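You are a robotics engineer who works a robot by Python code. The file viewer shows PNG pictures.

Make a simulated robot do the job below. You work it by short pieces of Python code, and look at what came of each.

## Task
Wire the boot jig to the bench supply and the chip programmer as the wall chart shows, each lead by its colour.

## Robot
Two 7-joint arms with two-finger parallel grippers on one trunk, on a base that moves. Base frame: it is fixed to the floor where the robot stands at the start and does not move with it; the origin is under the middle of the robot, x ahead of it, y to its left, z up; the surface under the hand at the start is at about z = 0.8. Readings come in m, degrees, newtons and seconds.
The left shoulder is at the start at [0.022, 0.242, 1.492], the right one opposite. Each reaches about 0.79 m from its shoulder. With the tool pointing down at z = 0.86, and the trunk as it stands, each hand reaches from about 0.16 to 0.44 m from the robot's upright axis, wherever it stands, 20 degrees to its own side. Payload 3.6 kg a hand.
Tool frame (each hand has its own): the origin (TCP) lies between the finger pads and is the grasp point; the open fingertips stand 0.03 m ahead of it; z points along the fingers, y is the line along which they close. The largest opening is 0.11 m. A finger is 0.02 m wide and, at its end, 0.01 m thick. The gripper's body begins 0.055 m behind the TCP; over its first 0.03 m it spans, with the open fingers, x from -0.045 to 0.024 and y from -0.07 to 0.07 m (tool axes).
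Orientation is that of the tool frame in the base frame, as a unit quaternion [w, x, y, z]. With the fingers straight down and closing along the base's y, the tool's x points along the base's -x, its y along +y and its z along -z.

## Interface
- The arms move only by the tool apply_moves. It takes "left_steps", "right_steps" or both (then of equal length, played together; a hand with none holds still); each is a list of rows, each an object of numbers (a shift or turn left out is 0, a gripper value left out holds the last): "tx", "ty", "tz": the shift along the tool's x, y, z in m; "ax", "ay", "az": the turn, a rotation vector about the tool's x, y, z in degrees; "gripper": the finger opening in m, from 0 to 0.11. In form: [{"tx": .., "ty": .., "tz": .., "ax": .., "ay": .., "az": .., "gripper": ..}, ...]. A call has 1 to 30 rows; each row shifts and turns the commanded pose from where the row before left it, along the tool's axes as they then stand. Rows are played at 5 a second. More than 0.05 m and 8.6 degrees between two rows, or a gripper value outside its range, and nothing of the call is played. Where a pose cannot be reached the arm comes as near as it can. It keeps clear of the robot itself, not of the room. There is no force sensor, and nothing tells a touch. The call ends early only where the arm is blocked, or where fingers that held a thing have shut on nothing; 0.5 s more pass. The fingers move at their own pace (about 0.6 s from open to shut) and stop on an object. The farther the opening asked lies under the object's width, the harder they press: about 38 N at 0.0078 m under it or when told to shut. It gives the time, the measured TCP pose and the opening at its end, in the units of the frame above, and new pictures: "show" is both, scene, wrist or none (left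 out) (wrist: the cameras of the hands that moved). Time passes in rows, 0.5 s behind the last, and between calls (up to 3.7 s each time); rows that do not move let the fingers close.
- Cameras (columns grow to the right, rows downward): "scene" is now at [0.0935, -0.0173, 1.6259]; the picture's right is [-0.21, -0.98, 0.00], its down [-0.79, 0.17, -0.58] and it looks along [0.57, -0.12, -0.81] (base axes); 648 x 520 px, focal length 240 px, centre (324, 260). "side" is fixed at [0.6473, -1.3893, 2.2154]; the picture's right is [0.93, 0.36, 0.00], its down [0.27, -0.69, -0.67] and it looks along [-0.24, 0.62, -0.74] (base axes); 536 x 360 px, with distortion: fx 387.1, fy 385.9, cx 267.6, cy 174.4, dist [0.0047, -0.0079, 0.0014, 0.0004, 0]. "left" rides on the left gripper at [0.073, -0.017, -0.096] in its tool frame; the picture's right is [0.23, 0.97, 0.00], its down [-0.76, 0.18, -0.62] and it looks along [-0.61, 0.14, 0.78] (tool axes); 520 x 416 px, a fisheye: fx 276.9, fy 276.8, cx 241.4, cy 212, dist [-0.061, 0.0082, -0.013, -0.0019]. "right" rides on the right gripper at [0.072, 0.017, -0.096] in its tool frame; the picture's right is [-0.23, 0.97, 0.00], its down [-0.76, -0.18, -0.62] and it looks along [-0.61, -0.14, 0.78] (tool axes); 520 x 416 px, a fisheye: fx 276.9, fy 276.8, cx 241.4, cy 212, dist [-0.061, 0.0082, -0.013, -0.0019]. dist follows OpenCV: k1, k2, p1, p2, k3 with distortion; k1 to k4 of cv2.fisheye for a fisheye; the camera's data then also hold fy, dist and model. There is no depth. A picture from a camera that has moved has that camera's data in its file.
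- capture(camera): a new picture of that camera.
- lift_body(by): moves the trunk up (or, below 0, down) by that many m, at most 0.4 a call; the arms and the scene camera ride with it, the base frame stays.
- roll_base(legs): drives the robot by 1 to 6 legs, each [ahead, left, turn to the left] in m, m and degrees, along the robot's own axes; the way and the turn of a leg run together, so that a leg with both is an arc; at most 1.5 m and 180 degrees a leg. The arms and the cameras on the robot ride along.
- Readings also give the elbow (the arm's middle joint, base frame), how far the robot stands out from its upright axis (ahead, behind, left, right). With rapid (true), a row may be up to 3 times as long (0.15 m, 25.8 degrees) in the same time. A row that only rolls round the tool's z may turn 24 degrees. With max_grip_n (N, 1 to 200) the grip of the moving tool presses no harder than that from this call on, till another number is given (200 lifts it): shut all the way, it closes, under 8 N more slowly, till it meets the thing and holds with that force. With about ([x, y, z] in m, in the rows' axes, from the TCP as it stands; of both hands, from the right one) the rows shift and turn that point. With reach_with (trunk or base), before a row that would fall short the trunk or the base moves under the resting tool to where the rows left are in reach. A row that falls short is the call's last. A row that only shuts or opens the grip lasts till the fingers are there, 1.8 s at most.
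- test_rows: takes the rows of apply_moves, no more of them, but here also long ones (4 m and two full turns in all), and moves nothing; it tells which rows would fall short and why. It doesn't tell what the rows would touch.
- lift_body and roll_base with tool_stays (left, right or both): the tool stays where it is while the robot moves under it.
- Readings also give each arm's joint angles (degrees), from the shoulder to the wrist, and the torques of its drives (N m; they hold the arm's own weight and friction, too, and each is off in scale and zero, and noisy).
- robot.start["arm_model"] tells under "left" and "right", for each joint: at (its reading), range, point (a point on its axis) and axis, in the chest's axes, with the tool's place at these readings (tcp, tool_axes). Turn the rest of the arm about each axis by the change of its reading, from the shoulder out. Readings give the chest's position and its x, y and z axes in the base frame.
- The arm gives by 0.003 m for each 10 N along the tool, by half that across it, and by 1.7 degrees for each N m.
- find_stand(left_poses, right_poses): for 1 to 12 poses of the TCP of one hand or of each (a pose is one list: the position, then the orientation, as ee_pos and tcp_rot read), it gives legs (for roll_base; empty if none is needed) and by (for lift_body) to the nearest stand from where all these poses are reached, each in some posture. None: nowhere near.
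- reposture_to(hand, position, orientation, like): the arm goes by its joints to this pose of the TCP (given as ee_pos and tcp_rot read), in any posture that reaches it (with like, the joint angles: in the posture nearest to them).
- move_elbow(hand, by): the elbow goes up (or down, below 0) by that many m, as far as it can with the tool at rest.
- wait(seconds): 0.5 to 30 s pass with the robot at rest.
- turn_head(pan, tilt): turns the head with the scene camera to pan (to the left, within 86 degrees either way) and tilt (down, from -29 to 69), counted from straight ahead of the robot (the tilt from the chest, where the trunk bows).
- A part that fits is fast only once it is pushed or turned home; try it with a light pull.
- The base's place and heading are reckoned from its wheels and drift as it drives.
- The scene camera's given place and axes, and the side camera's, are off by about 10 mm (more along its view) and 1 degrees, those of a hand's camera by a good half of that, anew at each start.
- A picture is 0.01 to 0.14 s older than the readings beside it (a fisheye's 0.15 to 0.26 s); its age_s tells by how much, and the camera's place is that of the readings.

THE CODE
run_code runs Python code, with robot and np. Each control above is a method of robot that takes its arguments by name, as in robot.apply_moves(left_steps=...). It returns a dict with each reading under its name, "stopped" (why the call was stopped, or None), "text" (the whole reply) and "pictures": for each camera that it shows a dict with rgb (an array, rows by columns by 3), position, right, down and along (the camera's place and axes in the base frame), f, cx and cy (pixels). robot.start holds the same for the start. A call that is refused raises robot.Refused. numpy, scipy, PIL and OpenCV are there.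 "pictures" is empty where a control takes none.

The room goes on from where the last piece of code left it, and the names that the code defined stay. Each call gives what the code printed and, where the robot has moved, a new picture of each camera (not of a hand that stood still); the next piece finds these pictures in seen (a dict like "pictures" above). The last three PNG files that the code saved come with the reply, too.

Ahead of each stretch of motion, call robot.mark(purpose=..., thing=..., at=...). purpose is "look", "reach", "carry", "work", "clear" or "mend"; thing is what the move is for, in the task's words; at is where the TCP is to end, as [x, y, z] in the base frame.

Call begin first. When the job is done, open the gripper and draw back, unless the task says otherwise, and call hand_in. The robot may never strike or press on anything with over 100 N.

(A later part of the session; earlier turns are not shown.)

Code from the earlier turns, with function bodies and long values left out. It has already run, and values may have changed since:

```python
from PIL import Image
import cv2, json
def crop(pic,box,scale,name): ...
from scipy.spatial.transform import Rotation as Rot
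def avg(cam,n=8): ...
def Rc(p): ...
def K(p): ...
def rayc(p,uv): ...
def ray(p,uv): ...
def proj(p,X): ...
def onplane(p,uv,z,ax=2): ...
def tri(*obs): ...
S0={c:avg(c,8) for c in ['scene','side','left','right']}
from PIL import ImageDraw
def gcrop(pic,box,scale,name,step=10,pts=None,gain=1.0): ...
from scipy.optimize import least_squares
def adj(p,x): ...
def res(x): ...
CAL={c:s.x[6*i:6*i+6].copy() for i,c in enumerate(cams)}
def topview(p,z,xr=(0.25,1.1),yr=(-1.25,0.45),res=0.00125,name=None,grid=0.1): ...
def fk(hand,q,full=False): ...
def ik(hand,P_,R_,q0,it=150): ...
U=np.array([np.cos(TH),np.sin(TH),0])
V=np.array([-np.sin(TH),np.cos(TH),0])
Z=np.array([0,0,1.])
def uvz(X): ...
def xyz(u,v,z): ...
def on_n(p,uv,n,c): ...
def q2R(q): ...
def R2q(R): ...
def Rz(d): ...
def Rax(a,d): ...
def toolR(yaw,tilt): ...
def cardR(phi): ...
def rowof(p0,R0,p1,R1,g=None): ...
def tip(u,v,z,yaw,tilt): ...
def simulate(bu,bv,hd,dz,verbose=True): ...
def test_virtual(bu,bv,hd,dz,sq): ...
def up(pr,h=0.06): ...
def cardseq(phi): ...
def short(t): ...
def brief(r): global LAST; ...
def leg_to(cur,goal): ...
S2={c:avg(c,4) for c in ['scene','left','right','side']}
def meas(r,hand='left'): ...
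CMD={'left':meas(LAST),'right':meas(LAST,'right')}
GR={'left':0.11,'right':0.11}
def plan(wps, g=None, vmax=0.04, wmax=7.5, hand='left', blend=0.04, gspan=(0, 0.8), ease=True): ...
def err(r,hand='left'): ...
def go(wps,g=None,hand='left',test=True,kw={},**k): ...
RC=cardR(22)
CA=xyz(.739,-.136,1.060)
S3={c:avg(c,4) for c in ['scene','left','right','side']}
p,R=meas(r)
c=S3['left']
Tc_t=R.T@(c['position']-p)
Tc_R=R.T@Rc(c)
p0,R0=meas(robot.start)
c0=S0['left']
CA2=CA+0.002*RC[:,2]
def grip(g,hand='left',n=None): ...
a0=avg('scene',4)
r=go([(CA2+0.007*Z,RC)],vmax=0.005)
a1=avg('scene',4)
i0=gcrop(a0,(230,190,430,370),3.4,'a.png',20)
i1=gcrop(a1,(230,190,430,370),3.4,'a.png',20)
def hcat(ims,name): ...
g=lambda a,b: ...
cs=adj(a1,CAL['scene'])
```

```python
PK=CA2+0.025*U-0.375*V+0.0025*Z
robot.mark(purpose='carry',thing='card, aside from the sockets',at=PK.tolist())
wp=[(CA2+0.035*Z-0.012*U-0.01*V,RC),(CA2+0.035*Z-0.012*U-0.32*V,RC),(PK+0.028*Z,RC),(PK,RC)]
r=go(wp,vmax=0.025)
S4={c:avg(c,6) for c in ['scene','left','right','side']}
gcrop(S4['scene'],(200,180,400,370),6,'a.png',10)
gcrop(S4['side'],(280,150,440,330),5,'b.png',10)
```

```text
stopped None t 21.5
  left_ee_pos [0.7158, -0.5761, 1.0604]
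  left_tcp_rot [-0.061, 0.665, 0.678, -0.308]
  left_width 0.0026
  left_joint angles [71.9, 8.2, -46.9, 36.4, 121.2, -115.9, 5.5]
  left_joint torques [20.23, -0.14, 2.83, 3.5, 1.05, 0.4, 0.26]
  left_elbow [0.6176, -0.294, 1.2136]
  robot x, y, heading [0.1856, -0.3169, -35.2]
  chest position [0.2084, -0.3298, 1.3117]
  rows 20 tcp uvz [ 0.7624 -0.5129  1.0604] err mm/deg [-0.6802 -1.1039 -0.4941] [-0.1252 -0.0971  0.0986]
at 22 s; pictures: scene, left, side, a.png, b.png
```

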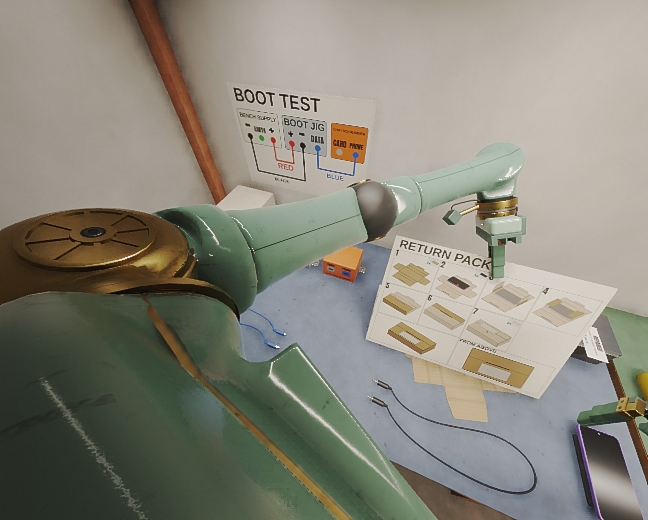

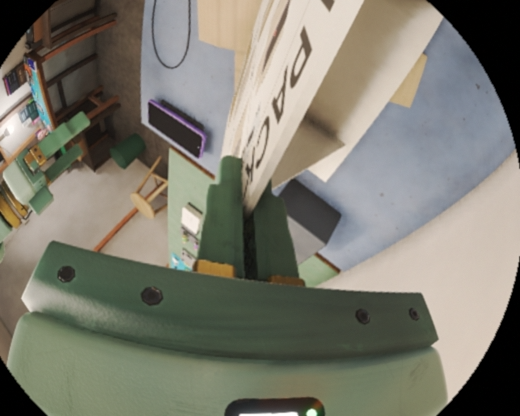

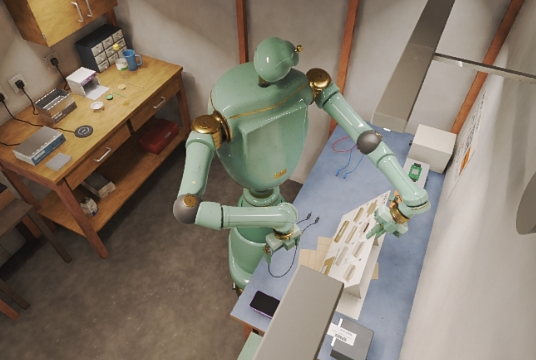

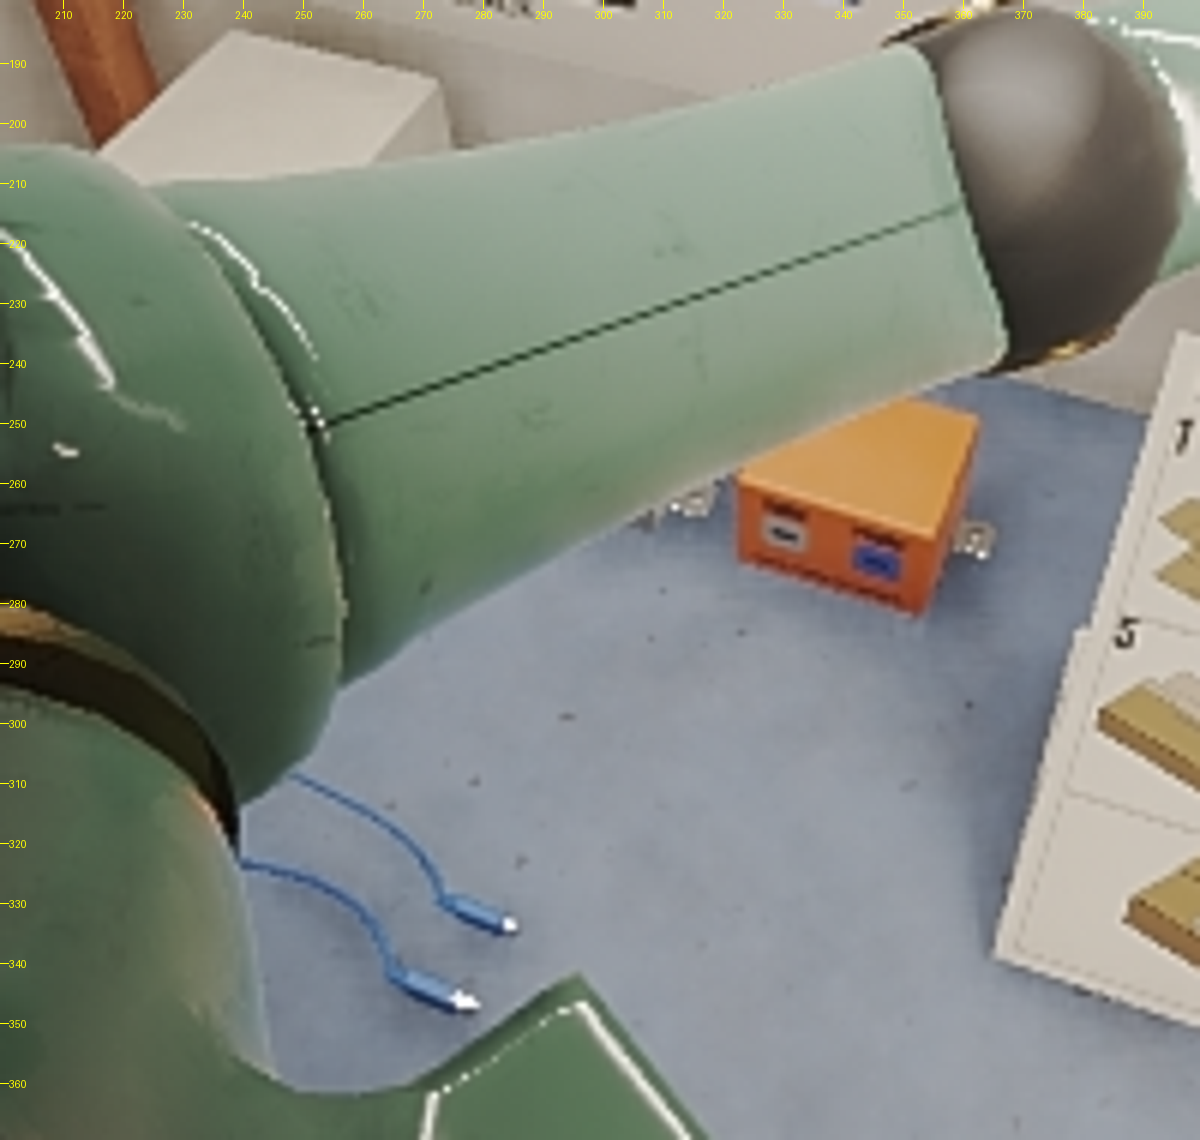

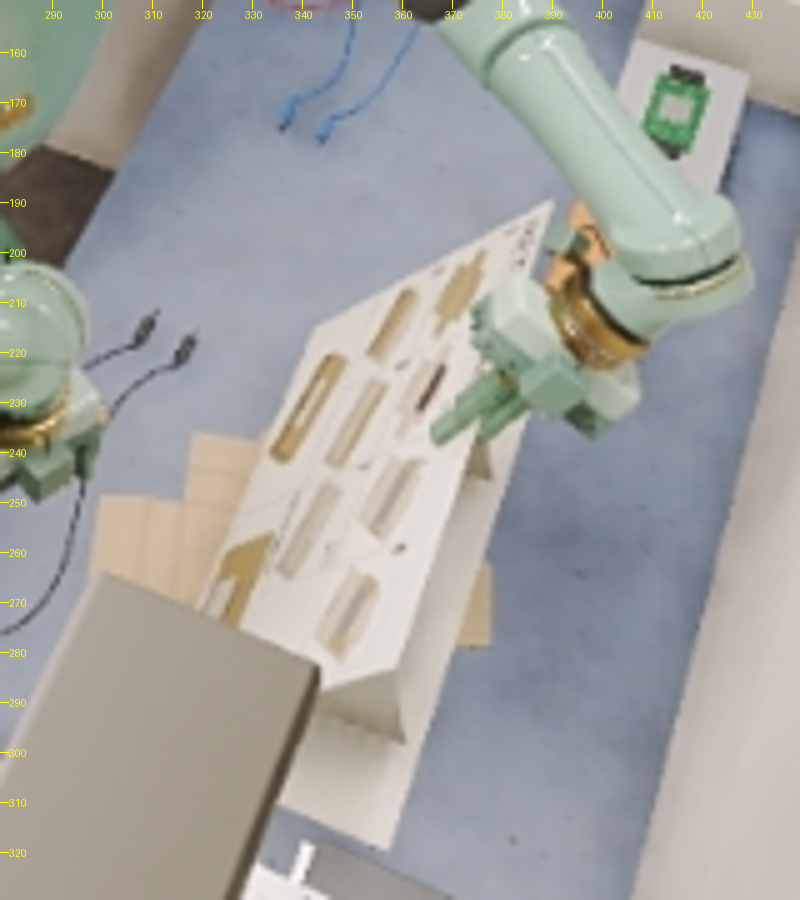

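```python
LOG=[]
def snap(name,n=6):
    c=avg('left',n);c['name']=name;c['cmd']=(CMD['left'][0].copy(),CMD['left'][1].copy());c['meas']=meas(LAST);c['r']={k:v for k,v in LAST.items() if k!='pictures'};LOG.append(c);PIC[name]=c;return c
PIC={}
T_=25
st1=tip(.70,-.12,.98,-35,20);st2=tip(.655,.06,.92,5,25);st3=tip(.605,.232,.865,45,25)
wp1=[(PK-0.05*RC[:,2]+0.01*V,RC),(PK-0.052*RC[:,2]+0.24*V,RC),st1]
rows,path=plan(wp1+[st2,st3]);print(len(rows),short(robot.test_rows(left_steps=rows)['text']))
print([list(np.round(uvz(p+0.03*R[:,2]),3)) for p,R in path][:16])
robot.mark(purpose='clear',thing='card',at=wp1[0][0].tolist())
r=grip(0.035)
c=snap('parked')
robot.mark(purpose='reach',thing='red lead, first plug',at=tip(.62,.25,.806,45,25)[0].tolist())
r=go(wp1);c=snap('st1');sc1=avg('scene',4)
gcrop(c,(0,0,520,300),2.6,'a.png',20)
```

```text
28 every row is in reach
[[np.float64(0.756), np.float64(-0.515), np.float64(1.048)], [np.float64(0.767), np.float64(-0.499), np.float64(1.067)], [np.float64(0.772), np.float64(-0.465), np.float64(1.077)], [np.float64(0.773), np.float64(-0.425), np.float64(1.077)], [np.float64(0.773), np.float64(-0.386), np.float64(1.078)], [np.float64(0.773), np.float64(-0.346), np.float64(1.078)], [np.float64(0.773), np.float64(-0.306), np.float64(1.078)], [np.float64(0.771), np.float64(-0.272), np.float64(1.076)], [np.float64(0.765), np.float64(-0.249), np.float64(1.066)], [np.float64(0.756), np.float64(-0.232), np.float64(1.054)], [np.float64(0.748), np.float64(-0.216), np.float64(1.041)], [np.float64(0.739), np.float64(-0.198), np.float64(1.028)], [np.float64(0.731), np.float64(-0.181), np.float64(1.016)], [np.float64(0.722), np.float64(-0.163), np.float64(1.004)], [np.float64(0.713), np.float64(-0.145), np.float64(0.992)], [np.float64(0.704), np.float64(-0.125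), np.float64(0.98)]]
stopped None t 22.1
  left_ee_pos [0.7166, -0.5746, 1.0613]
  left_tcp_rot [-0.061, 0.665, 0.678, -0.308]
  left_width 0.0346
  left_joint angles [71.9, 8.4, -46.9, 36.5, 121.2, -116.0, 5.5]
  left_joint torques [19.99, -1.12, 2.66, 2.62, 0.75, 0.09, 0.15]
  left_elbow [0.6196, -0.2969, 1.2172]
  robot x, y, heading [0.1856, -0.3169, -35.2]
  chest position [0.2082, -0.3297, 1.3117]
  err [-0.0112  0.459   0.4059] [-0.1252 -0.0971  0.0986]
stopped None t 26.4
  left_ee_pos [0.6815, -0.1733, 1.0043]
  left_tcp_rot [0.165, 0.335, 0.926, -0.061]
  left_width 0.0346
  left_joint angles [0.7, 99.8, -33.1, 132.2, 66.2, -50.0, 65.2]
  left_joint torques [6.22, 10.53, 4.48, -0.64, -0.07, 0.09, 0.14]
  left_elbow [0.559, 0.098, 1.3454]
  robot x, y, heading [0.1856, -0.3169, -35.2]
  chest position [0.2085, -0.3291, 1.3122]
  rows 18 tcp uvz [ 0.6938 -0.1145  1.0043] err mm/deg [ 1.0964  0.4445 -0.132 ] [-0.2607 -0.131   0.0982]
at 26 s; pictures: scene, left, side, a.png
```

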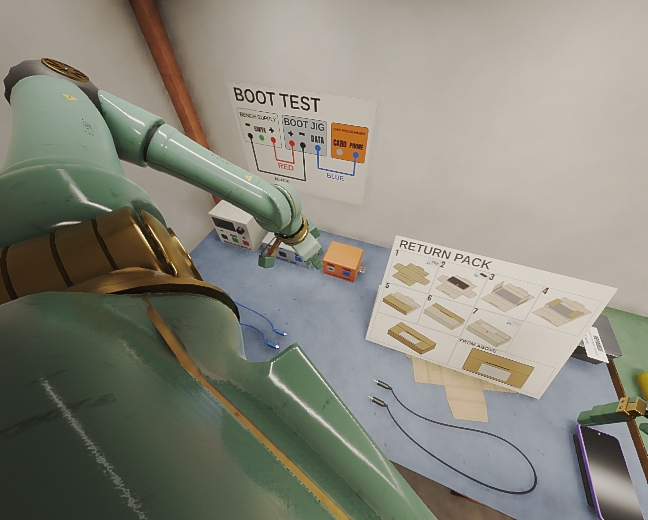

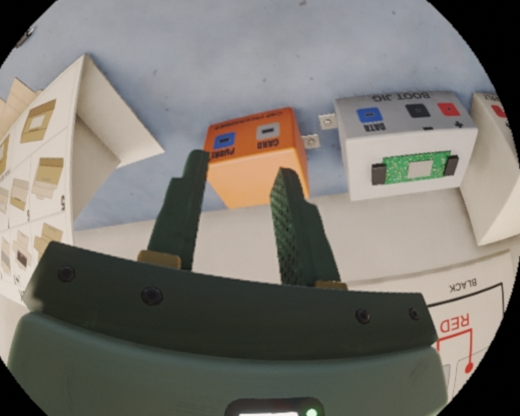

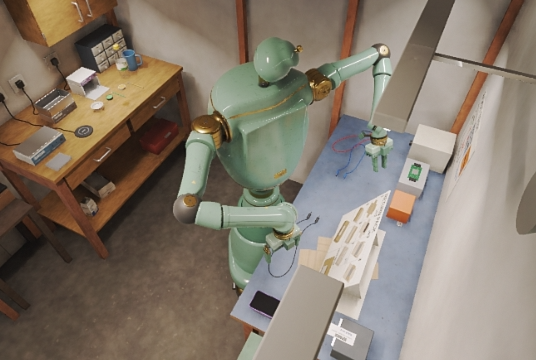

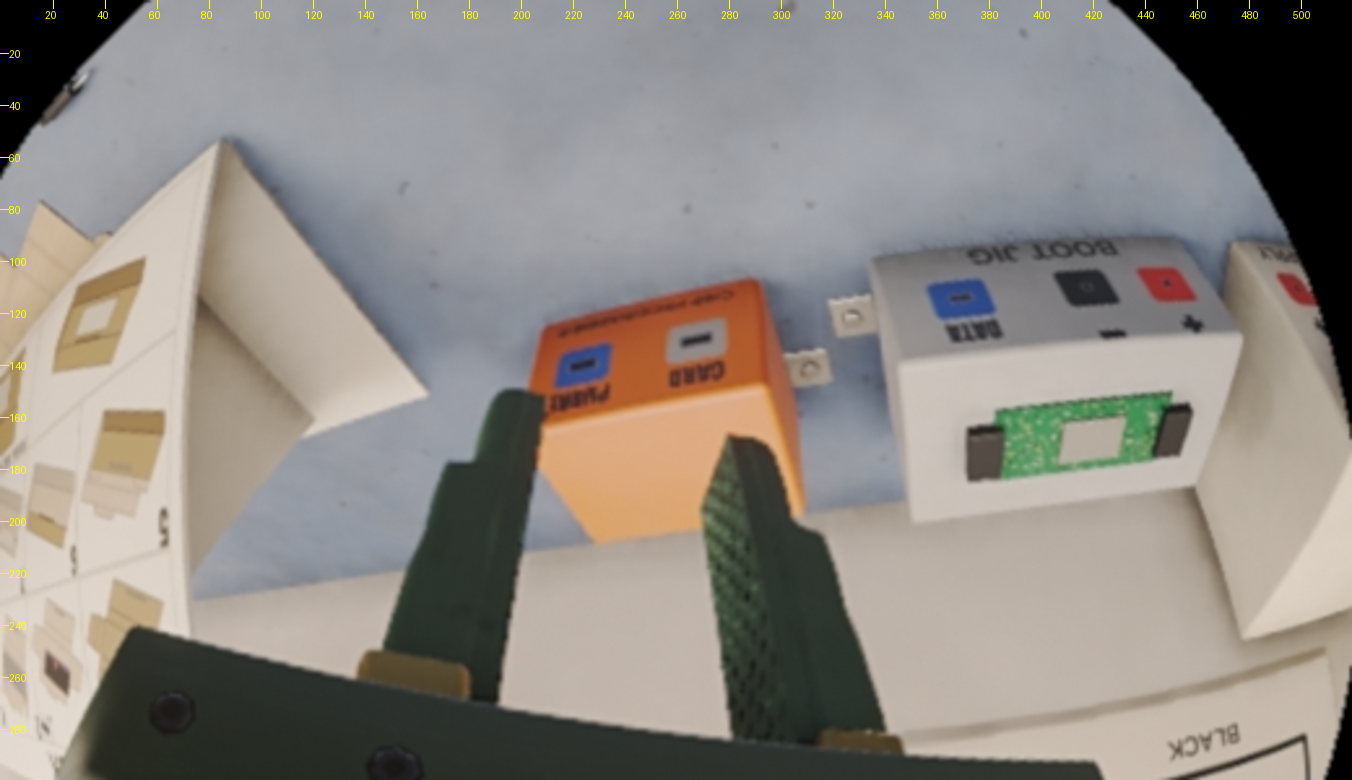

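```python
r=go([st2]);c2=snap('st2')
r=go([st3],0.03);c3=snap('st3')
gcrop(c2,(0,0,520,300),2.6,'a.png',20);gcrop(c3,(0,0,520,300),2.6,'b.png',20)
for c in LOG:
    p,R=c['cmd'];pm,Rm=c['meas'];print(c['name'],R.T@(c['position']-p),Rm.T@(c['position']-pm),np.degrees(Rot.from_matrix(Tc_R.T@R.T@Rc(c)).as_rotvec()),np.degrees(Rot.from_matrix(Tc_R.T@Rm.T@Rc(c)).as_rotvec()))
```

```text
stopped None t 29.1
  left_ee_pos [0.6473, 0.002, 0.944]
  left_tcp_rot [0.215, -0.002, 0.977, -0.003]
  left_width 0.0346
  left_joint angles [19.2, 108.2, -84.1, 127.7, 11.4, -38.5, 132.7]
  left_joint torques [2.26, 10.83, 1.77, -0.91, -0.01, -0.36, 0.18]
  left_elbow [0.5252, 0.1197, 1.3789]
  robot x, y, heading [0.1856, -0.3169, -35.2]
  chest position [0.2084, -0.329, 1.3122]
  rows 8 tcp uvz [0.6448 0.0573 0.944 ] err mm/deg [ 0.7097 -1.7593  0.436 ] [-0.399   0.1446  0.0493]
stopped None t 31.2
  left_ee_pos [0.6141, 0.1703, 0.8875]
  left_tcp_rot [0.202, -0.333, 0.918, 0.074]
  left_width 0.0316
  left_joint angles [33.8, 103.6, -112.7, 105.6, 6.4, -31.3, 167.4]
  left_joint torques [-0.06, 12.4, 0.49, -1.95, 0.18, -0.47, 0.16]
  left_elbow [0.5109, 0.1309, 1.3449]
  robot x, y, heading [0.1856, -0.3169, -35.2]
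  chest position [0.2084, -0.3288, 1.3127]
  rows 8 tcp uvz [0.5973 0.2221 0.8875] err mm/deg [ 0.0789 -2.0981 -1.064 ] [-0.0537  0.162  -0.2071]
parked [ 0.0729 -0.0172 -0.0946] [ 0.0724 -0.0169 -0.0943] [-0.0773  0.0556 -0.0959] [ 0.0987  0.0179 -0.1453]
st1 [ 0.0735 -0.0169 -0.0946] [ 0.0737 -0.0179 -0.0953] [-0.1797 -0.0278 -0.383 ] [ 0.0485  0.0041 -0.1788]
st2 [ 0.0743 -0.0184 -0.0948] [ 0.0753 -0.0169 -0.0943] [ 0.3395 -0.242  -0.3422] [ 0.0915 -0.1525 -0.006 ]
st3 [ 0.0757 -0.0168 -0.0943] [ 0.0742 -0.0155 -0.0944] [ 0.1422 -0.1359  0.0428] [-0.0104 -0.0118 -0.1399]
at 31 s; pictures: scene, left, side, a.png, b.png
```

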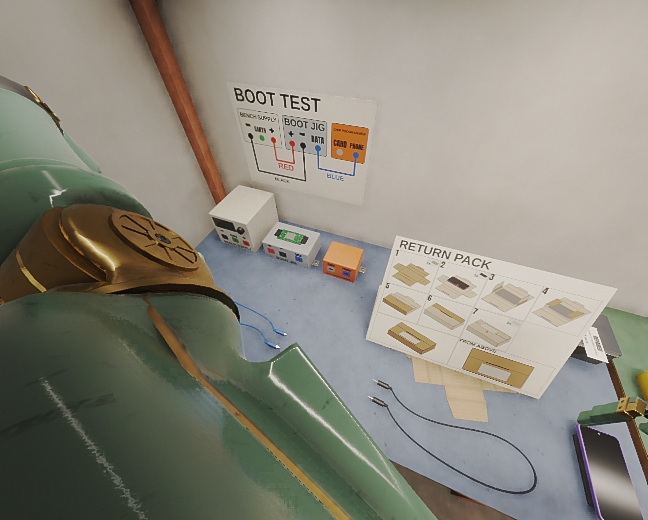

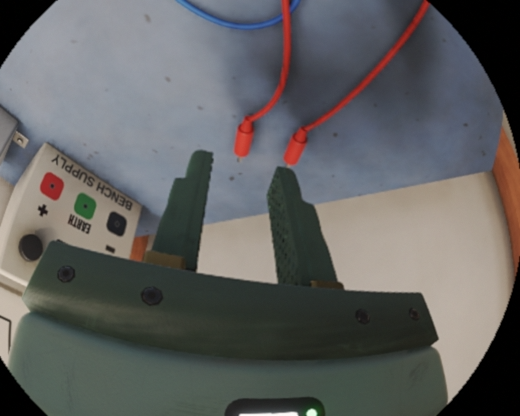

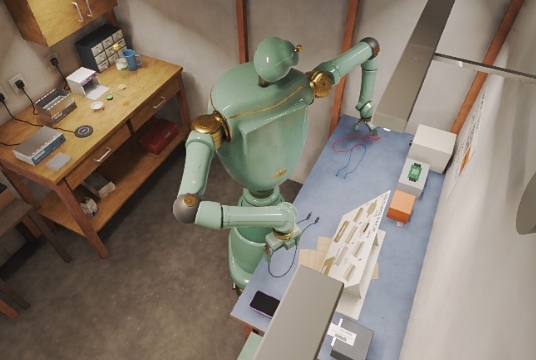

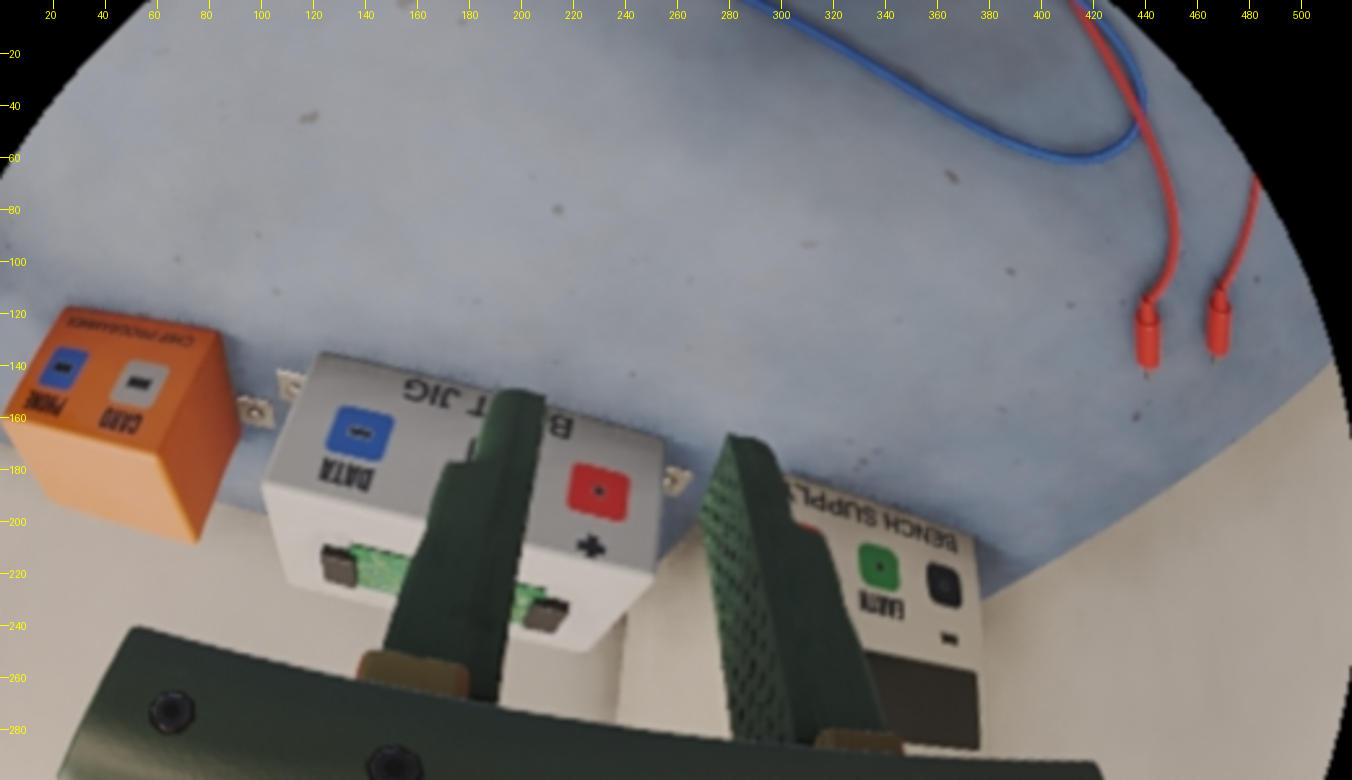

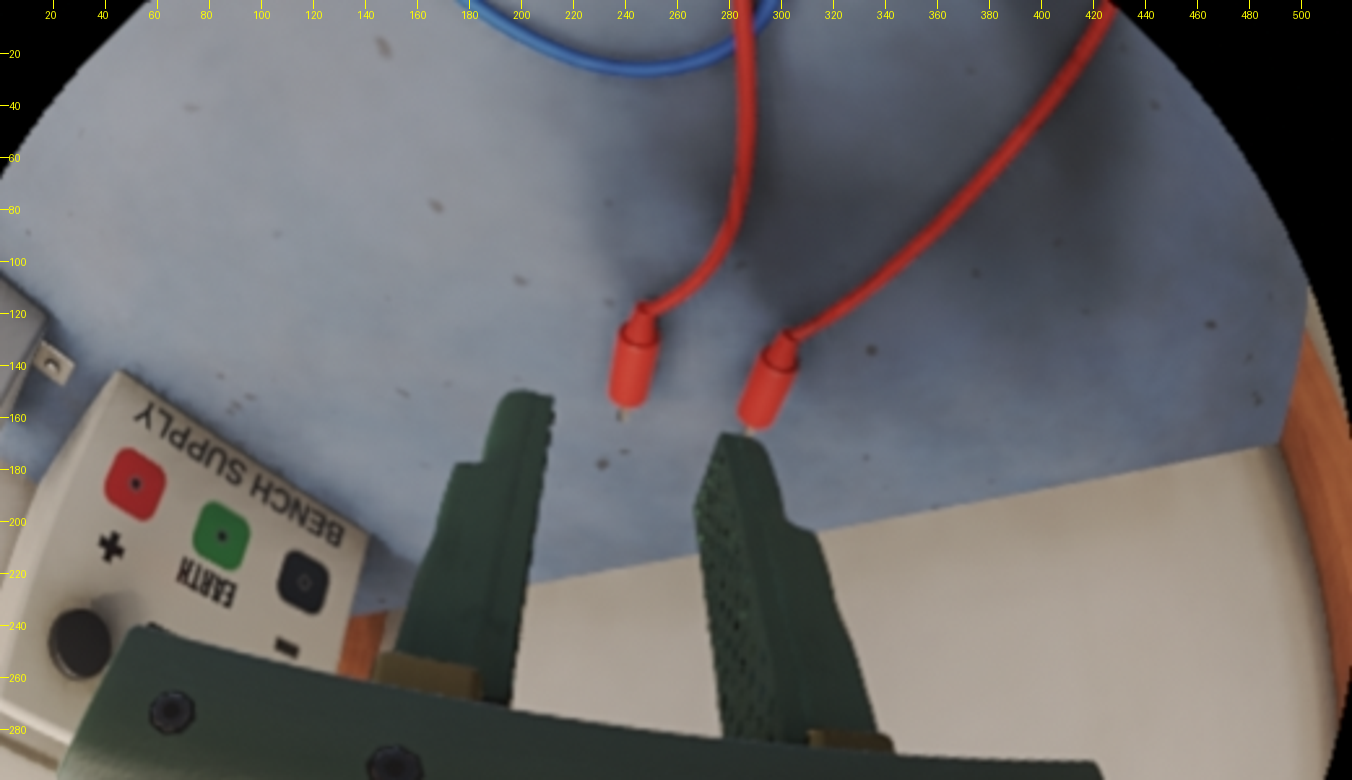

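```python
def m26(d): return {k:(v[0]/2.6-0.5,v[1]/2.6-0.5) for k,v in d.items()}
OBS={'st1':m26(dict(phone=(583,364),card=(697,341),data=(961,298),jBlk=(1087,286),jRed=(1167,283),ptabL=(810,369),t_b=(1023,33),t_c=(775,146),t_d=(687,209),t_e=(810,204))),
'st2':m26(dict(phone=(63,367),card=(139,383),data=(360,432),jRed=(599,491),sGrn=(879,566),sBlk=(944,584),ptabL=(254,412),jtabL=(670,481),t_b=(558,210),t_c=(259,235),t_d=(178,259),t_e=(277,291),t_f=(952,177),t_g=(809,244),t_h=(1011,271),t_i=(1137,416),t_j=(1071,305),t_k=(1257,279))),
'st3':m26(dict(sRed=(135,484),sGrn=(221,536),sBlk=(304,582),jtabL=(52,364),t_f=(383,47),t_g=(193,107),t_h=(436,206),t_i=(602,464),t_j=(520,280),t_k=(872,350)))}
# nominal camera mount from all readings
allr=[(meas(robot.start),S0['left'])]+[(c['meas'],c) for c in LOG]
Tc_t=np.mean([m[1].T@(c['position']-m[0]) for m,c in allr],0);Tc_R=Rot.from_matrix([m[1].T@Rc(c) for m,c in allr]).mean().as_matrix();print(Tc_t)
def blob(c,uv,rad=3.0):
    g=cv2.GaussianBlur(c['rgbf'].mean(2),(0,0),1.0)-cv2.GaussianBlur(c['rgbf'].mean(2),(0,0),4.0)
    u0,v0=int(round(uv[0])),int(round(uv[1]));r=int(rad)
    w=g[v0-r:v0+r+1,u0-r:u0+r+1];j,i=np.unravel_index(w.argmin(),w.shape);u,v=u0-r+i,v0-r+j
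    gx=(g[v,u+1]-g[v,u-1])/2;gy=(g[v+1,u]-g[v-1,u])/2;hxx=g[v,u+1]+g[v,u-1]-2*g[v,u];hyy=g[v+1,u]+g[v-1,u]-2*g[v,u];hxy=(g[v+1,u+1]+g[v-1,u-1]-g[v+1,u-1]-g[v-1,u+1])/4
    d=-np.linalg.solve([[hxx,hxy],[hxy,hyy]],[gx,gy]);return (u+d[0],v+d[1]),g[v,u]
for vn in OBS:
    for k in OBS[vn]:
        if k.startswith('t_'):
            uv,s_=blob(PIC[vn],OBS[vn][k],2);print(vn,k,np.round(np.array(uv)-OBS[vn][k],1),round(float(s_),1),end=' | ');OBS[vn][k]=uv
DEV={'s':['sRed','sGrn','sBlk'],'j':['jRed','jBlk','data'],'p':['card','phone']}
HE=CAL['left'].copy();DV={};LM={};ZT=0.802
def basepose(c):
    # tool pose: mean of the two readings (camera place and TCP)
    R1=Rc(c)@Tc_R.T;R=Rot.from_matrix([R1,c['meas'][1]]).mean().as_matrix()
    return 0.5*(c['position']-R@Tc_t)+0.5*c['meas'][0],R
def toolpose(vn,dv=None):
    c=PIC[vn]
    if 'bp' not in c:c['bp']=basepose(c)
    d=DV.get(vn,np.zeros(6)) if dv is None else dv
    return c['bp'][0]+d[:3],Rot.from_rotvec(d[3:]).as_matrix()@c['bp'][1]
def camat(p,R,c=None,he=None):
    he=HE if he is None else he;q=dict(c if c is not None else LOG[0])
    q['position']=p+R@(Tc_t+Tc_R@he[:3]);q['right'],q['down'],q['along']=(R@Tc_R@Rot.from_rotvec(he[3:]).as_matrix()).T;return q
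def cam(vn): return camat(*toolpose(vn),PIC[vn])
def bundle(verbose=True):
    global HE,ZT,COV
    vs=list(OBS);ns=sorted({k for v in vs for k in OBS[v]})
    for n in ns:
        if n not in LM:
            ob=[(cam(v),OBS[v][n]) for v in vs if n in OBS[v]]
            LM[n]=onplane(*ob[0],ZT)[0] if n.startswith('t_') else (tri(*ob)[0] if len(ob)>1 else on_n(*ob[0],U,0.793)[0])
    nv=len(vs);idx={n:i for i,n in enumerate(ns)};ti=[idx[n] for n in ns if n.startswith('t_')]
    def f(x,out=False):
        he=x[:6];X=x[7+6*nv:].reshape(-1,3);r=[he[:3]/0.004,np.degrees(he[3:])/0.4];o={}
        for i,v in enumerate(vs):
            d=x[7+6*i:13+6*i];q=camat(*toolpose(v,d),PIC[v],he);k=list(OBS[v])
            e=proj(q,X[[idx[n] for n in k]])-np.array([OBS[v][n] for n in k]);o[v]=dict(zip(k,e))
            r+=[e.ravel()/0.25,d[:3]/0.0005,np.degrees(d[3:])/0.1]
        r.append((X[ti,2]-x[6])/0.0001)
        for dn,l in DEV.items():
            P_=X[[idx[n] for n in l]];r.append((P_[:,2]-P_[:,2].mean())/0.0002)
            if len(l)==3:
                a=P_[2]-P_[0];r.append([np.cross(a/np.linalg.norm(a),P_[1]-P_[0])[2]/0.0001])
        return o if out else np.concatenate(r)
    x0=np.r_[HE,ZT,np.concatenate([DV.get(v,np.zeros(6)) for v in vs]),np.array([LM[n] for n in ns]).ravel()]
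    s=least_squares(f,x0,loss='soft_l1',f_scale=2,x_scale=0.001,max_nfev=15)
    HE=s.x[:6];ZT=s.x[6];sd=np.sqrt(np.diag(np.linalg.pinv(s.jac.T@s.jac)))
    for i,v in enumerate(vs):DV[v]=s.x[7+6*i:13+6*i]
    for n,X in zip(ns,s.x[7+6*nv:].reshape(-1,3)):LM[n]=X
    print('\nHE mm',HE[:3]*1e3,'+-',sd[:3]*1e3,'deg',np.degrees(HE[3:]),'ZT %.4f +- %.4f'%(ZT,sd[6]))
    o=f(s.x,True)
    if verbose:
        for v in vs: print(v,len(o[v]),np.round(DV[v][:3]*1e3,1),np.round(np.degrees(DV[v][3:]),2),'rms %.2f'%np.sqrt(np.mean([e@e for e in o[v].values()])),{k:np.round(e,1).tolist() for k,e in o[v].items() if np.hypot(*e)>0.7})
        for n in ns:
            if not n.startswith('t_'):print(n,uvz(LM[n]))
    return o
o=bundle()
```

```text
[ 0.0738 -0.0169 -0.0947]
st1 t_b [0.2 0.1] -15.0 | st1 t_c [0.  0.1] -6.9 | st1 t_d [ 0.2 -0. ] -12.7 | st1 t_e [0.  0.3] -11.0 | st2 t_b [ 0.  -0.1] -16.5 | st2 t_c [-0.3  0.1] -5.6 | st2 t_d [-0.   0.1] -7.6 | st2 t_e [-0.3  0.3] -6.6 | st2 t_f [0.2 0.1] -18.3 | st2 t_g [0.  0.2] -7.2 | st2 t_h [-0.   0.3] -13.9 | st2 t_i [-0.1  0.4] -17.1 | st2 t_j [-0.1  0.1] -10.6 | st2 t_k [0.1 0.3] -9.6 | st3 t_f [0.4 0. ] -16.6 | st3 t_g [-0.7  0.5] -8.6 | st3 t_h [0.4 0.3] -16.8 | st3 t_i [0.2 0.1] -24.9 | st3 t_j [0.2 0.4] -14.4 | st3 t_k [-0.1  0.2] -16.6 | 
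HE mm [-1.3794  1.2697 -0.2275] +- [1.4292 3.6645 2.3637] deg [-0.1047  0.3222 -0.0471] ZT 0.8009 +- 0.0042
st1 10 [ 0.1 -0.3 -0.1] [-0.05  0.01 -0.02] rms 0.11 {}
st2 18 [-0.4  0.4 -0.1] [ 0.08 -0.06  0.01] rms 0.17 {}
st3 10 [ 0.3 -0.1  0.2] [-0.07  0.04  0.03] rms 0.13 {}
card [ 0.789  -0.1381  0.8407]
data [ 0.7912 -0.0247  0.8406]
jBlk [0.7925 0.0352 0.8405]
jRed [0.7935 0.0796 0.8406]
jtabL [0.8255 0.1204 0.8045]
phone [ 0.7868 -0.1896  0.8407]
ptabL [ 0.8522 -0.0995  0.804 ]
sBlk [0.7984 0.2686 0.8399]
sGrn [0.798  0.2241 0.84  ]
sRed [0.7975 0.1797 0.84  ]
at 31 s; pictures: none, as the robot has not moved
```

```python
ct=camat(np.zeros(3),np.eye(3))
def fpts(w): return [[x,s*w/2,z] for s in (-1,1) for x,z in ((0.01,0.03),(-0.01,0.03),(0.01,0.0),(-0.01,0),(0.01,-0.03),(-0.01,-0.03))]
hcat([gcrop(S2['left'],(90,130,150,230),10,'a.png',10,proj(ct,fpts(0.1098)),1.5),gcrop(S2['left'],(320,170,385,270),10,'a.png',10,proj(ct,fpts(0.1098)),1.5)],'a.png')
gcrop(PIC['st3'],(175,140,315,240),10,'b.png',10,proj(ct,fpts(0.0316)),1.7)
gcrop(PIC['st3'],(220,100,320,180),12,'c.png',10,None,1.3)
```

```text
at 31 s; pictures: a.png, b.png, c.png
```

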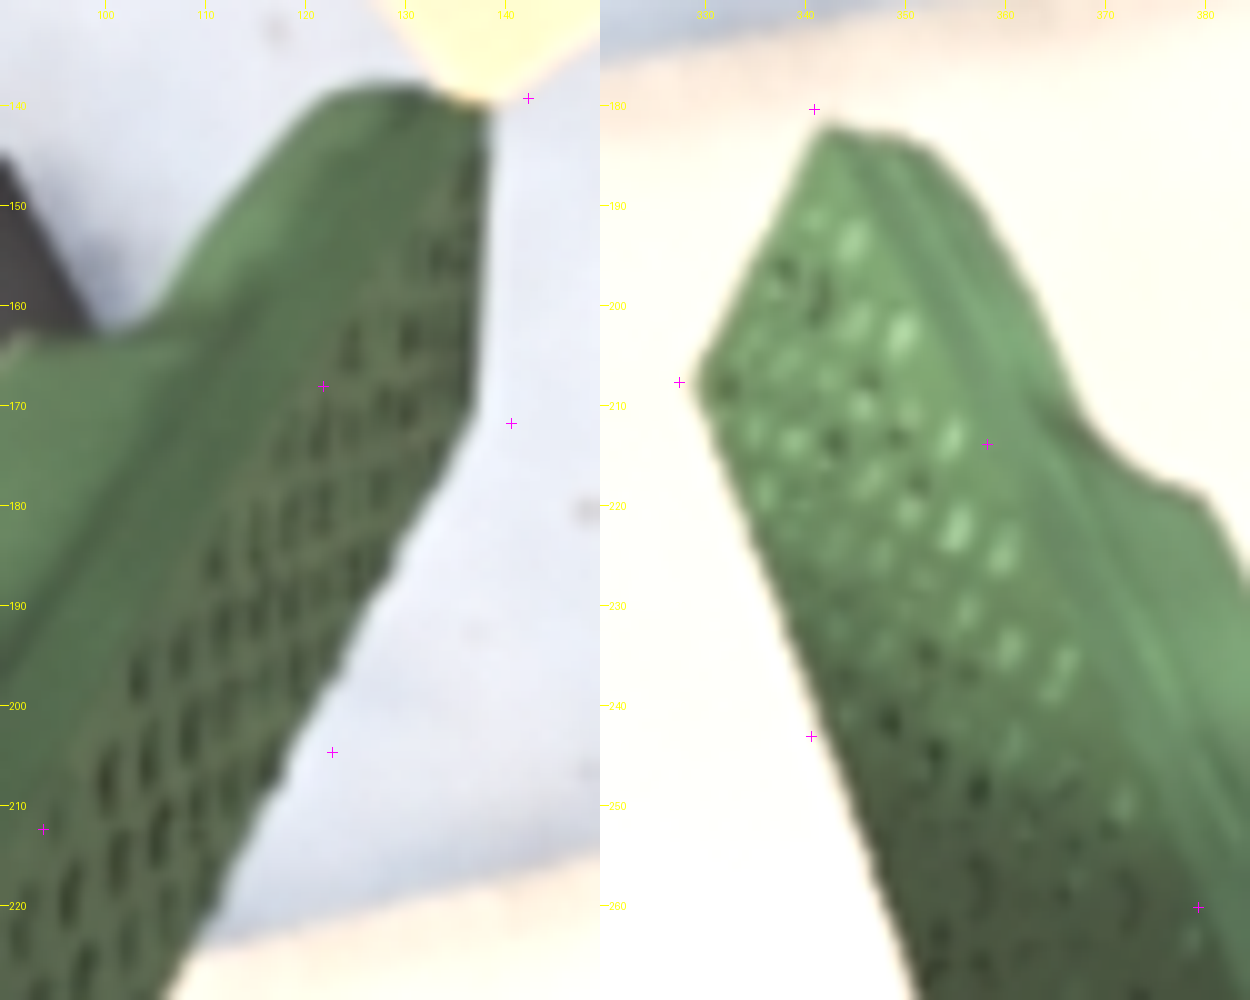

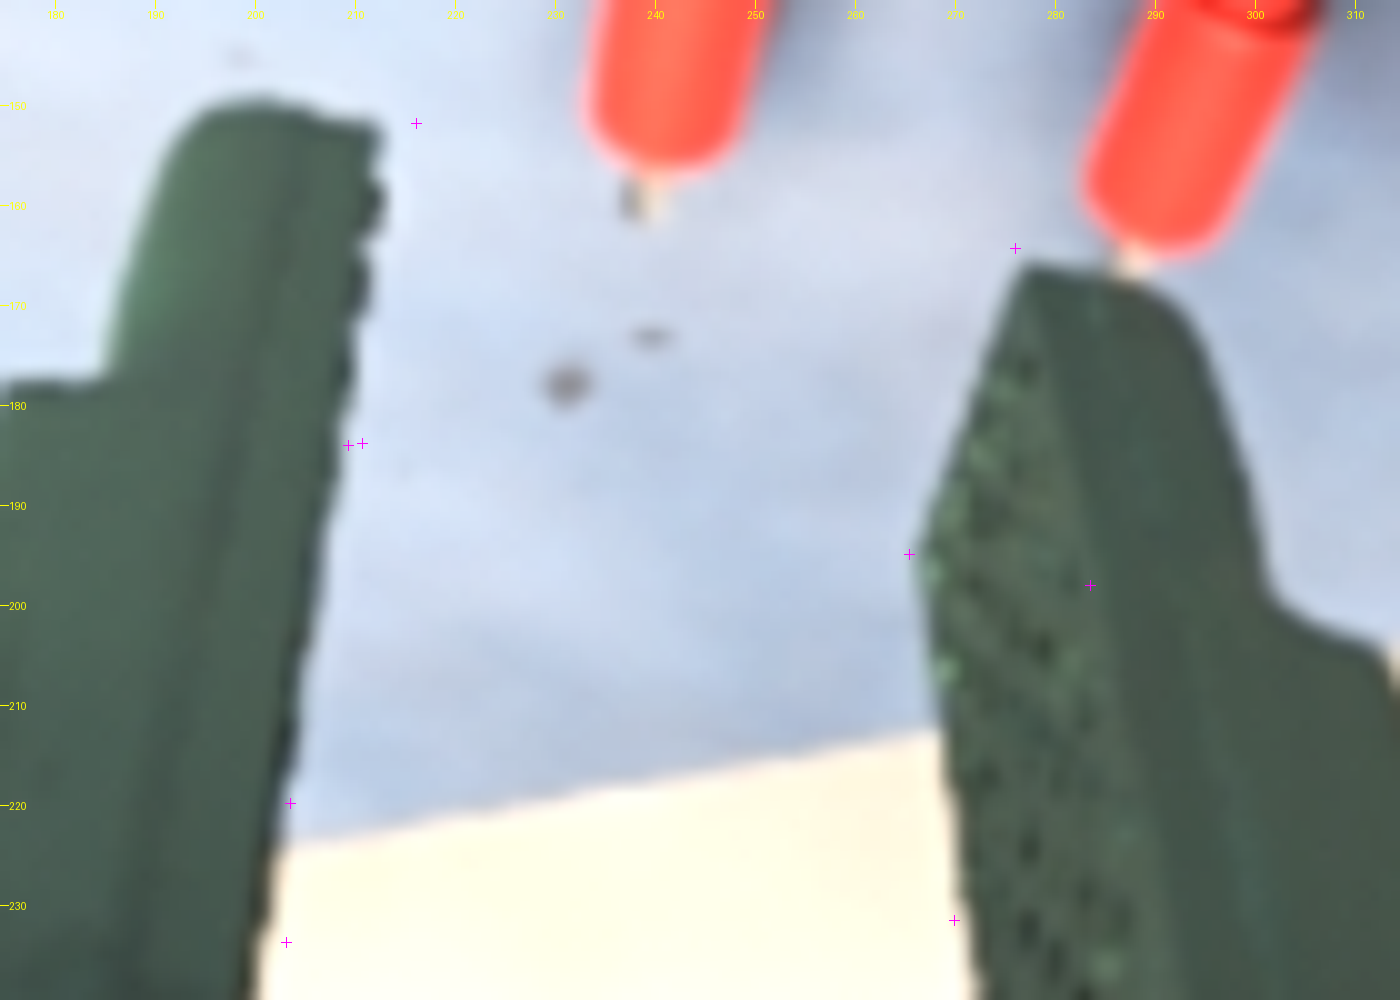

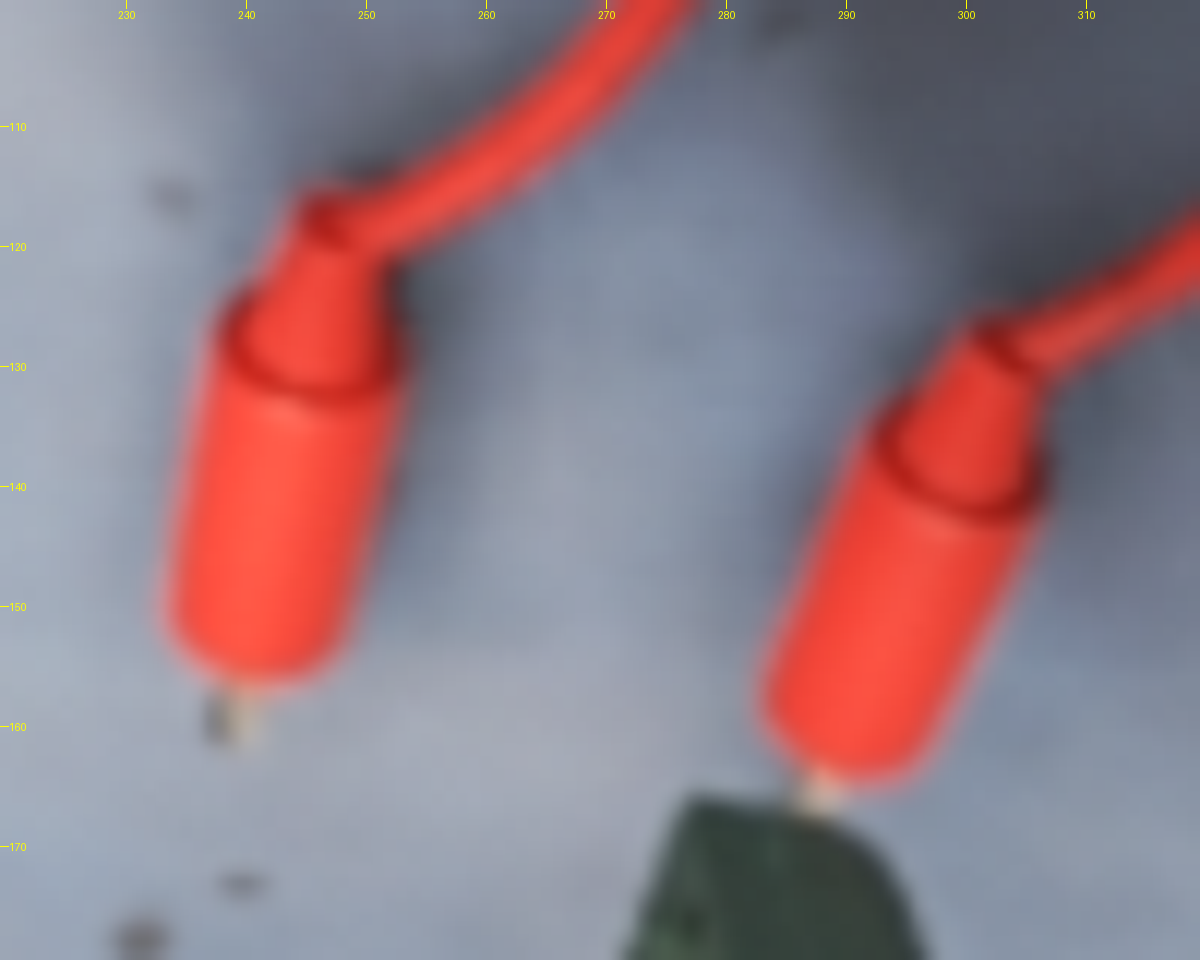

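```python
FING=[(0.1098,1,-1,(138.8,140.3)),(0.1098,-1,-1,(137.1,171.0)),(0.1098,1,1,(341.7,181.2)),(0.1098,-1,1,(328.6,207.8)),
(0.0316,1,-1,(212.7,151.7)),(0.0316,1,1,(276.6,165.3)),(0.0316,-1,1,(266.2,194.8)),(0.0401,1,-1,(204.3,150.7)),(0.0401,1,1,(284.0,167.2)),(0.0401,-1,1,(273.3,196))]
FP=np.array([0.0095,0.001])
def bundle(verbose=True):
    global HE,ZT,FP
    vs=list(OBS);ns=sorted({k for v in vs for k in OBS[v]})
    for n in ns:
        if n not in LM:
            ob=[(cam(v),OBS[v][n]) for v in vs if n in OBS[v]]
            LM[n]=onplane(*ob[0],ZT)[0] if n.startswith('t_') else (tri(*ob)[0] if len(ob)>1 else on_n(*ob[0],U,0.793)[0])
    nv=len(vs);idx={n:i for i,n in enumerate(ns)};ti=[idx[n] for n in ns if n.startswith('t_')]
    cache={}
    def f(x,out=False):
        fp=x[-2:];x=x[:-2]
        he=x[:6];X=x[7+6*nv:].reshape(-1,3);r=[he[:3]/0.004,np.degrees(he[3:])/0.4];o={}
        e=proj(camat(np.zeros(3),np.eye(3),None,he),[[a*fp[0],s*(w/2+fp[1]),0.0298] for w,a,s,_ in FING])-np.array([t[3] for t in FING]);r.append(e.ravel()/0.4);o['fing']=e
        for i,v in enumerate(vs):
            d=x[7+6*i:13+6*i];k=list(OBS[v]);Xv=X[[idx[n] for n in k]];key=(v,he.tobytes(),d.tobytes(),Xv.tobytes())
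            if key not in cache: cache[key]=proj(camat(*toolpose(v,d),PIC[v],he),Xv)-np.array([OBS[v][n] for n in k])
            e=cache[key]
            if out:o[v]=dict(zip(k,e))
            r+=[e.ravel()/0.25,d[:3]/0.0005,np.degrees(d[3:])/0.1]
        r.append((X[ti,2]-x[6])/0.0001)
        for dn,l in DEV.items():
            P_=X[[idx[n] for n in l]];r.append((P_[:,2]-P_[:,2].mean())/0.0002)
            if len(l)==3:
                a=P_[2]-P_[0];b=P_[1]-P_[0];r.append([(a[0]*b[1]-a[1]*b[0])/np.linalg.norm(a)/0.0001])
        return o if out else np.concatenate(r)
    x0=np.r_[HE,ZT,np.concatenate([DV.get(v,np.zeros(6)) for v in vs]),np.array([LM[n] for n in ns]).ravel(),FP]
    s=least_squares(f,x0,loss='soft_l1',f_scale=2,x_scale=0.001,max_nfev=12)
    HE=s.x[:6];ZT=s.x[6];FP=s.x[-2:];sd=np.sqrt(np.diag(np.linalg.pinv(s.jac.T@s.jac)))
    for i,v in enumerate(vs):DV[v]=s.x[7+6*i:13+6*i]
    for n,X in zip(ns,s.x[7+6*nv:-2].reshape(-1,3)):LM[n]=X
    print('HE mm',HE[:3]*1e3,'+-',sd[:3]*1e3,'deg',np.degrees(HE[3:]),'ZT %.4f +- %.4f'%(ZT,sd[6]),'FP',FP)
    o=f(s.x,True)
    if verbose:
        print('finger rms',np.sqrt((o['fing']**2).mean()))
        for v in vs[-4:]: print(v,len(o[v]),np.round(DV[v][:3]*1e3,1),np.round(np.degrees(DV[v][3:]),2),'rms %.2f'%np.sqrt(np.mean([e@e for e in o[v].values()])),{k:np.round(e,1).tolist() for k,e in o[v].items() if np.hypot(*e)>0.7})
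        print({n:np.round(uvz(LM[n]),4).tolist() for l in DEV.values() for n in l})
    return o
o=bundle()
hcat([topview(cam(v),ZT+0.006,(0.59,0.67),(0.16,0.26),0.00015,None,0.01) for v in ('st2','st3')],'a.png')
for nm,pts in (('B',[(246.8,117.2),(245.1,127.6),(240.6,151.7),(239,160.5),(237,126),(253.3,129.5)]),('A',[(302.5,128),(299.3,137.3),(290.3,159.3),(291.5,134.5),(307,140.5)])):
    X=onplane(cam('st3'),pts,ZT+0.006);print(nm,uvz(X),np.linalg.norm(np.diff(X,axis=0),axis=1));d=uvz(X[2]-X[0]);print(np.degrees(np.arctan2(d[1],d[0])))
```

```text
HE mm [-0.9234  1.2694  0.8931] +- [0.3888 0.4719 0.5765] deg [-0.0812  0.4044  0.0037] ZT 0.7993 +- 0.0012 FP [0.0096 0.0009]
finger rms 0.19632800859087274
st1 10 [ 0.  -0.3 -0.1] [-0.05  0.02 -0.01] rms 0.11 {}
st2 18 [-0.5  0.3 -0.1] [ 0.06 -0.05  0.03] rms 0.17 {}
st3 10 [ 0.5 -0.   0.3] [-0.07  0.03  0.03] rms 0.13 {}
{'sRed': [0.7992, 0.1814, 0.8386], 'sGrn': [0.7996, 0.226, 0.8386], 'sBlk': [0.8, 0.2708, 0.8385], 'jRed': [0.7952, 0.0808, 0.8391], 'jBlk': [0.7942, 0.0362, 0.8391], 'data': [0.7929, -0.024, 0.8391], 'card': [0.7906, -0.1378, 0.8392], 'phone': [0.7884, -0.1894, 0.8392]}
B [[0.6126 0.2396 0.8053]
 [0.6192 0.2478 0.8053]
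 [0.6368 0.2691 0.8053]
 [0.6442 0.278  0.8053]
 [0.6234 0.2437 0.8053]
 [0.615  0.2521 0.8053]] [0.0105 0.0277 0.0116 0.0401 0.0118]
50.672551276957876
A [[0.5829 0.2654 0.8053]
 [0.5889 0.2733 0.8053]
 [0.6058 0.2942 0.8053]
 [0.5929 0.2683 0.8053]
 [0.5851 0.2788 0.8053]] [0.01   0.0269 0.0289 0.013 ]
51.5585715770845
at 31 s; pictures: a.png
```

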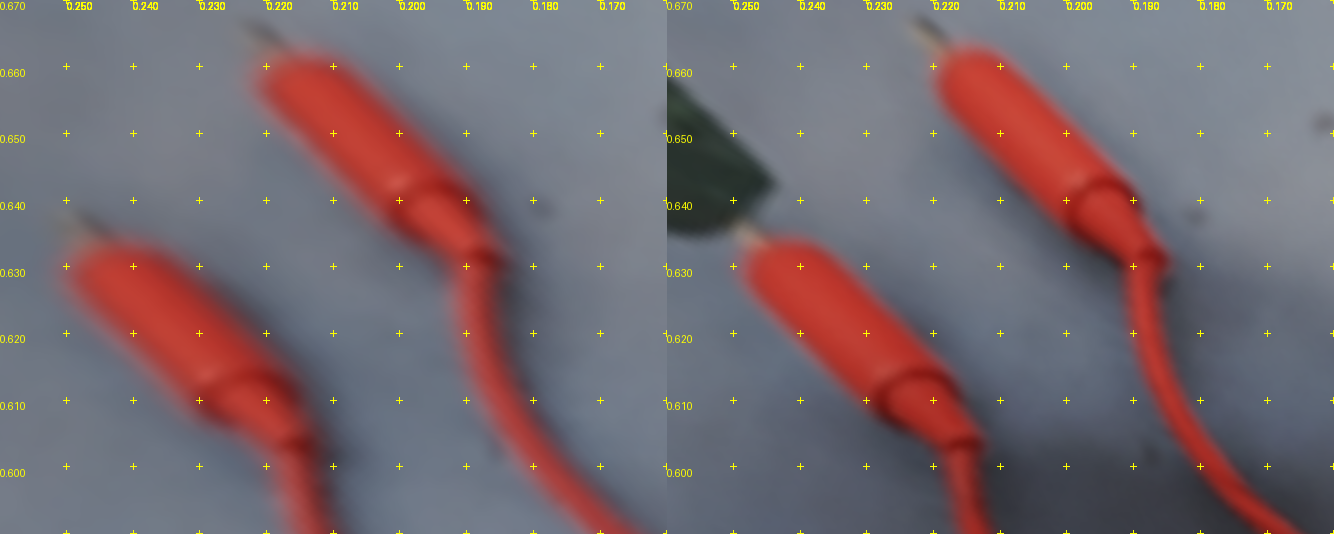

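```python
def devof(n): return [d for d,l in DEV.items() if n in l][0]
def faceaxes(n):
    l=DEV[devof(n)];a=LM[l[0]]-LM[l[-1]];a[2]=0;a/=np.linalg.norm(a)
    if a@V<0:a=-a
    return np.cross(a,Z),a    # inward normal, left
def rect(c,X,ex,ey,hx,hy,res):
    xs=np.arange(-round(hx/res),round(hx/res)+1)*res;ys=np.arange(-round(hy/res),round(hy/res)+1)*res;A,B=np.meshgrid(xs,ys)
    uv=proj(c,X+A.reshape(-1,1)*ex+B.reshape(-1,1)*ey).reshape(*A.shape,2).astype(np.float32)
    return cv2.remap(c['rgbf'],uv[...,0],uv[...,1],cv2.INTER_CUBIC)
def sockimg(c,n,h=0.02,res=0.000125,gain=1.3):
    nin,a=faceaxes(n);im=Image.fromarray(np.clip(rect(c,LM[n],-a,-Z,h,h,res)*gain,0,255).astype(np.uint8));d=ImageDraw.Draw(im);m=im.width//2
    for k in range(-3,4):
        x=m+k*0.005/res;d.line([(x,m-2),(x,m+2)],fill=(255,255,0));d.line([(m-2,x),(m+2,x)],fill=(255,255,0))
    d.text((2,2),c['name']+' '+n,fill=(255,0,255));return im
def grid(ims,nc,name):
    w=max(i.width for i in ims);h=max(i.height for i in ims);o=Image.new('RGB',(w*nc,h*((len(ims)+nc-1)//nc)))
    for k,i in enumerate(ims):o.paste(i,(k%nc*w,k//nc*h))
    o.save(name)
grid([sockimg(cam(v),n) for v,n in [('st3','sRed'),('st3','sGrn'),('st3','sBlk'),('st2','sBlk'),('st2','jRed'),('st1','jRed'),('st1','jBlk'),('st2','data'),('st1','data'),('st1','card'),('st1','phone'),('st2','phone')]],4,'a.png')
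def grasp(rear,yaw,tilt,fwd,clear=0.001):
    R=toolR(yaw,tilt);f=np.cos(np.radians(yaw))*U+np.sin(np.radians(yaw))*V
    t=rear+fwd*f;t[2]=ZT+clear+0.01*abs(np.sin(np.radians(tilt)));return t-0.03*R[:,2],R
gB=grasp(xyz(.6192,.2478,0),50.7,23,0.013)
pre=(gB[0]-0.018*gB[1][:,2],gB[1])
rows,path=plan([pre,gB,up(gB,0.03),tip(.74,.181,.839,-0.6,23),tip(.787,.181,.839,-0.6,23)]);print(short(robot.test_rows(left_steps=rows)['text']))
```

```text
every row is in reach
at 31 s; pictures: scene, side, a.png
```

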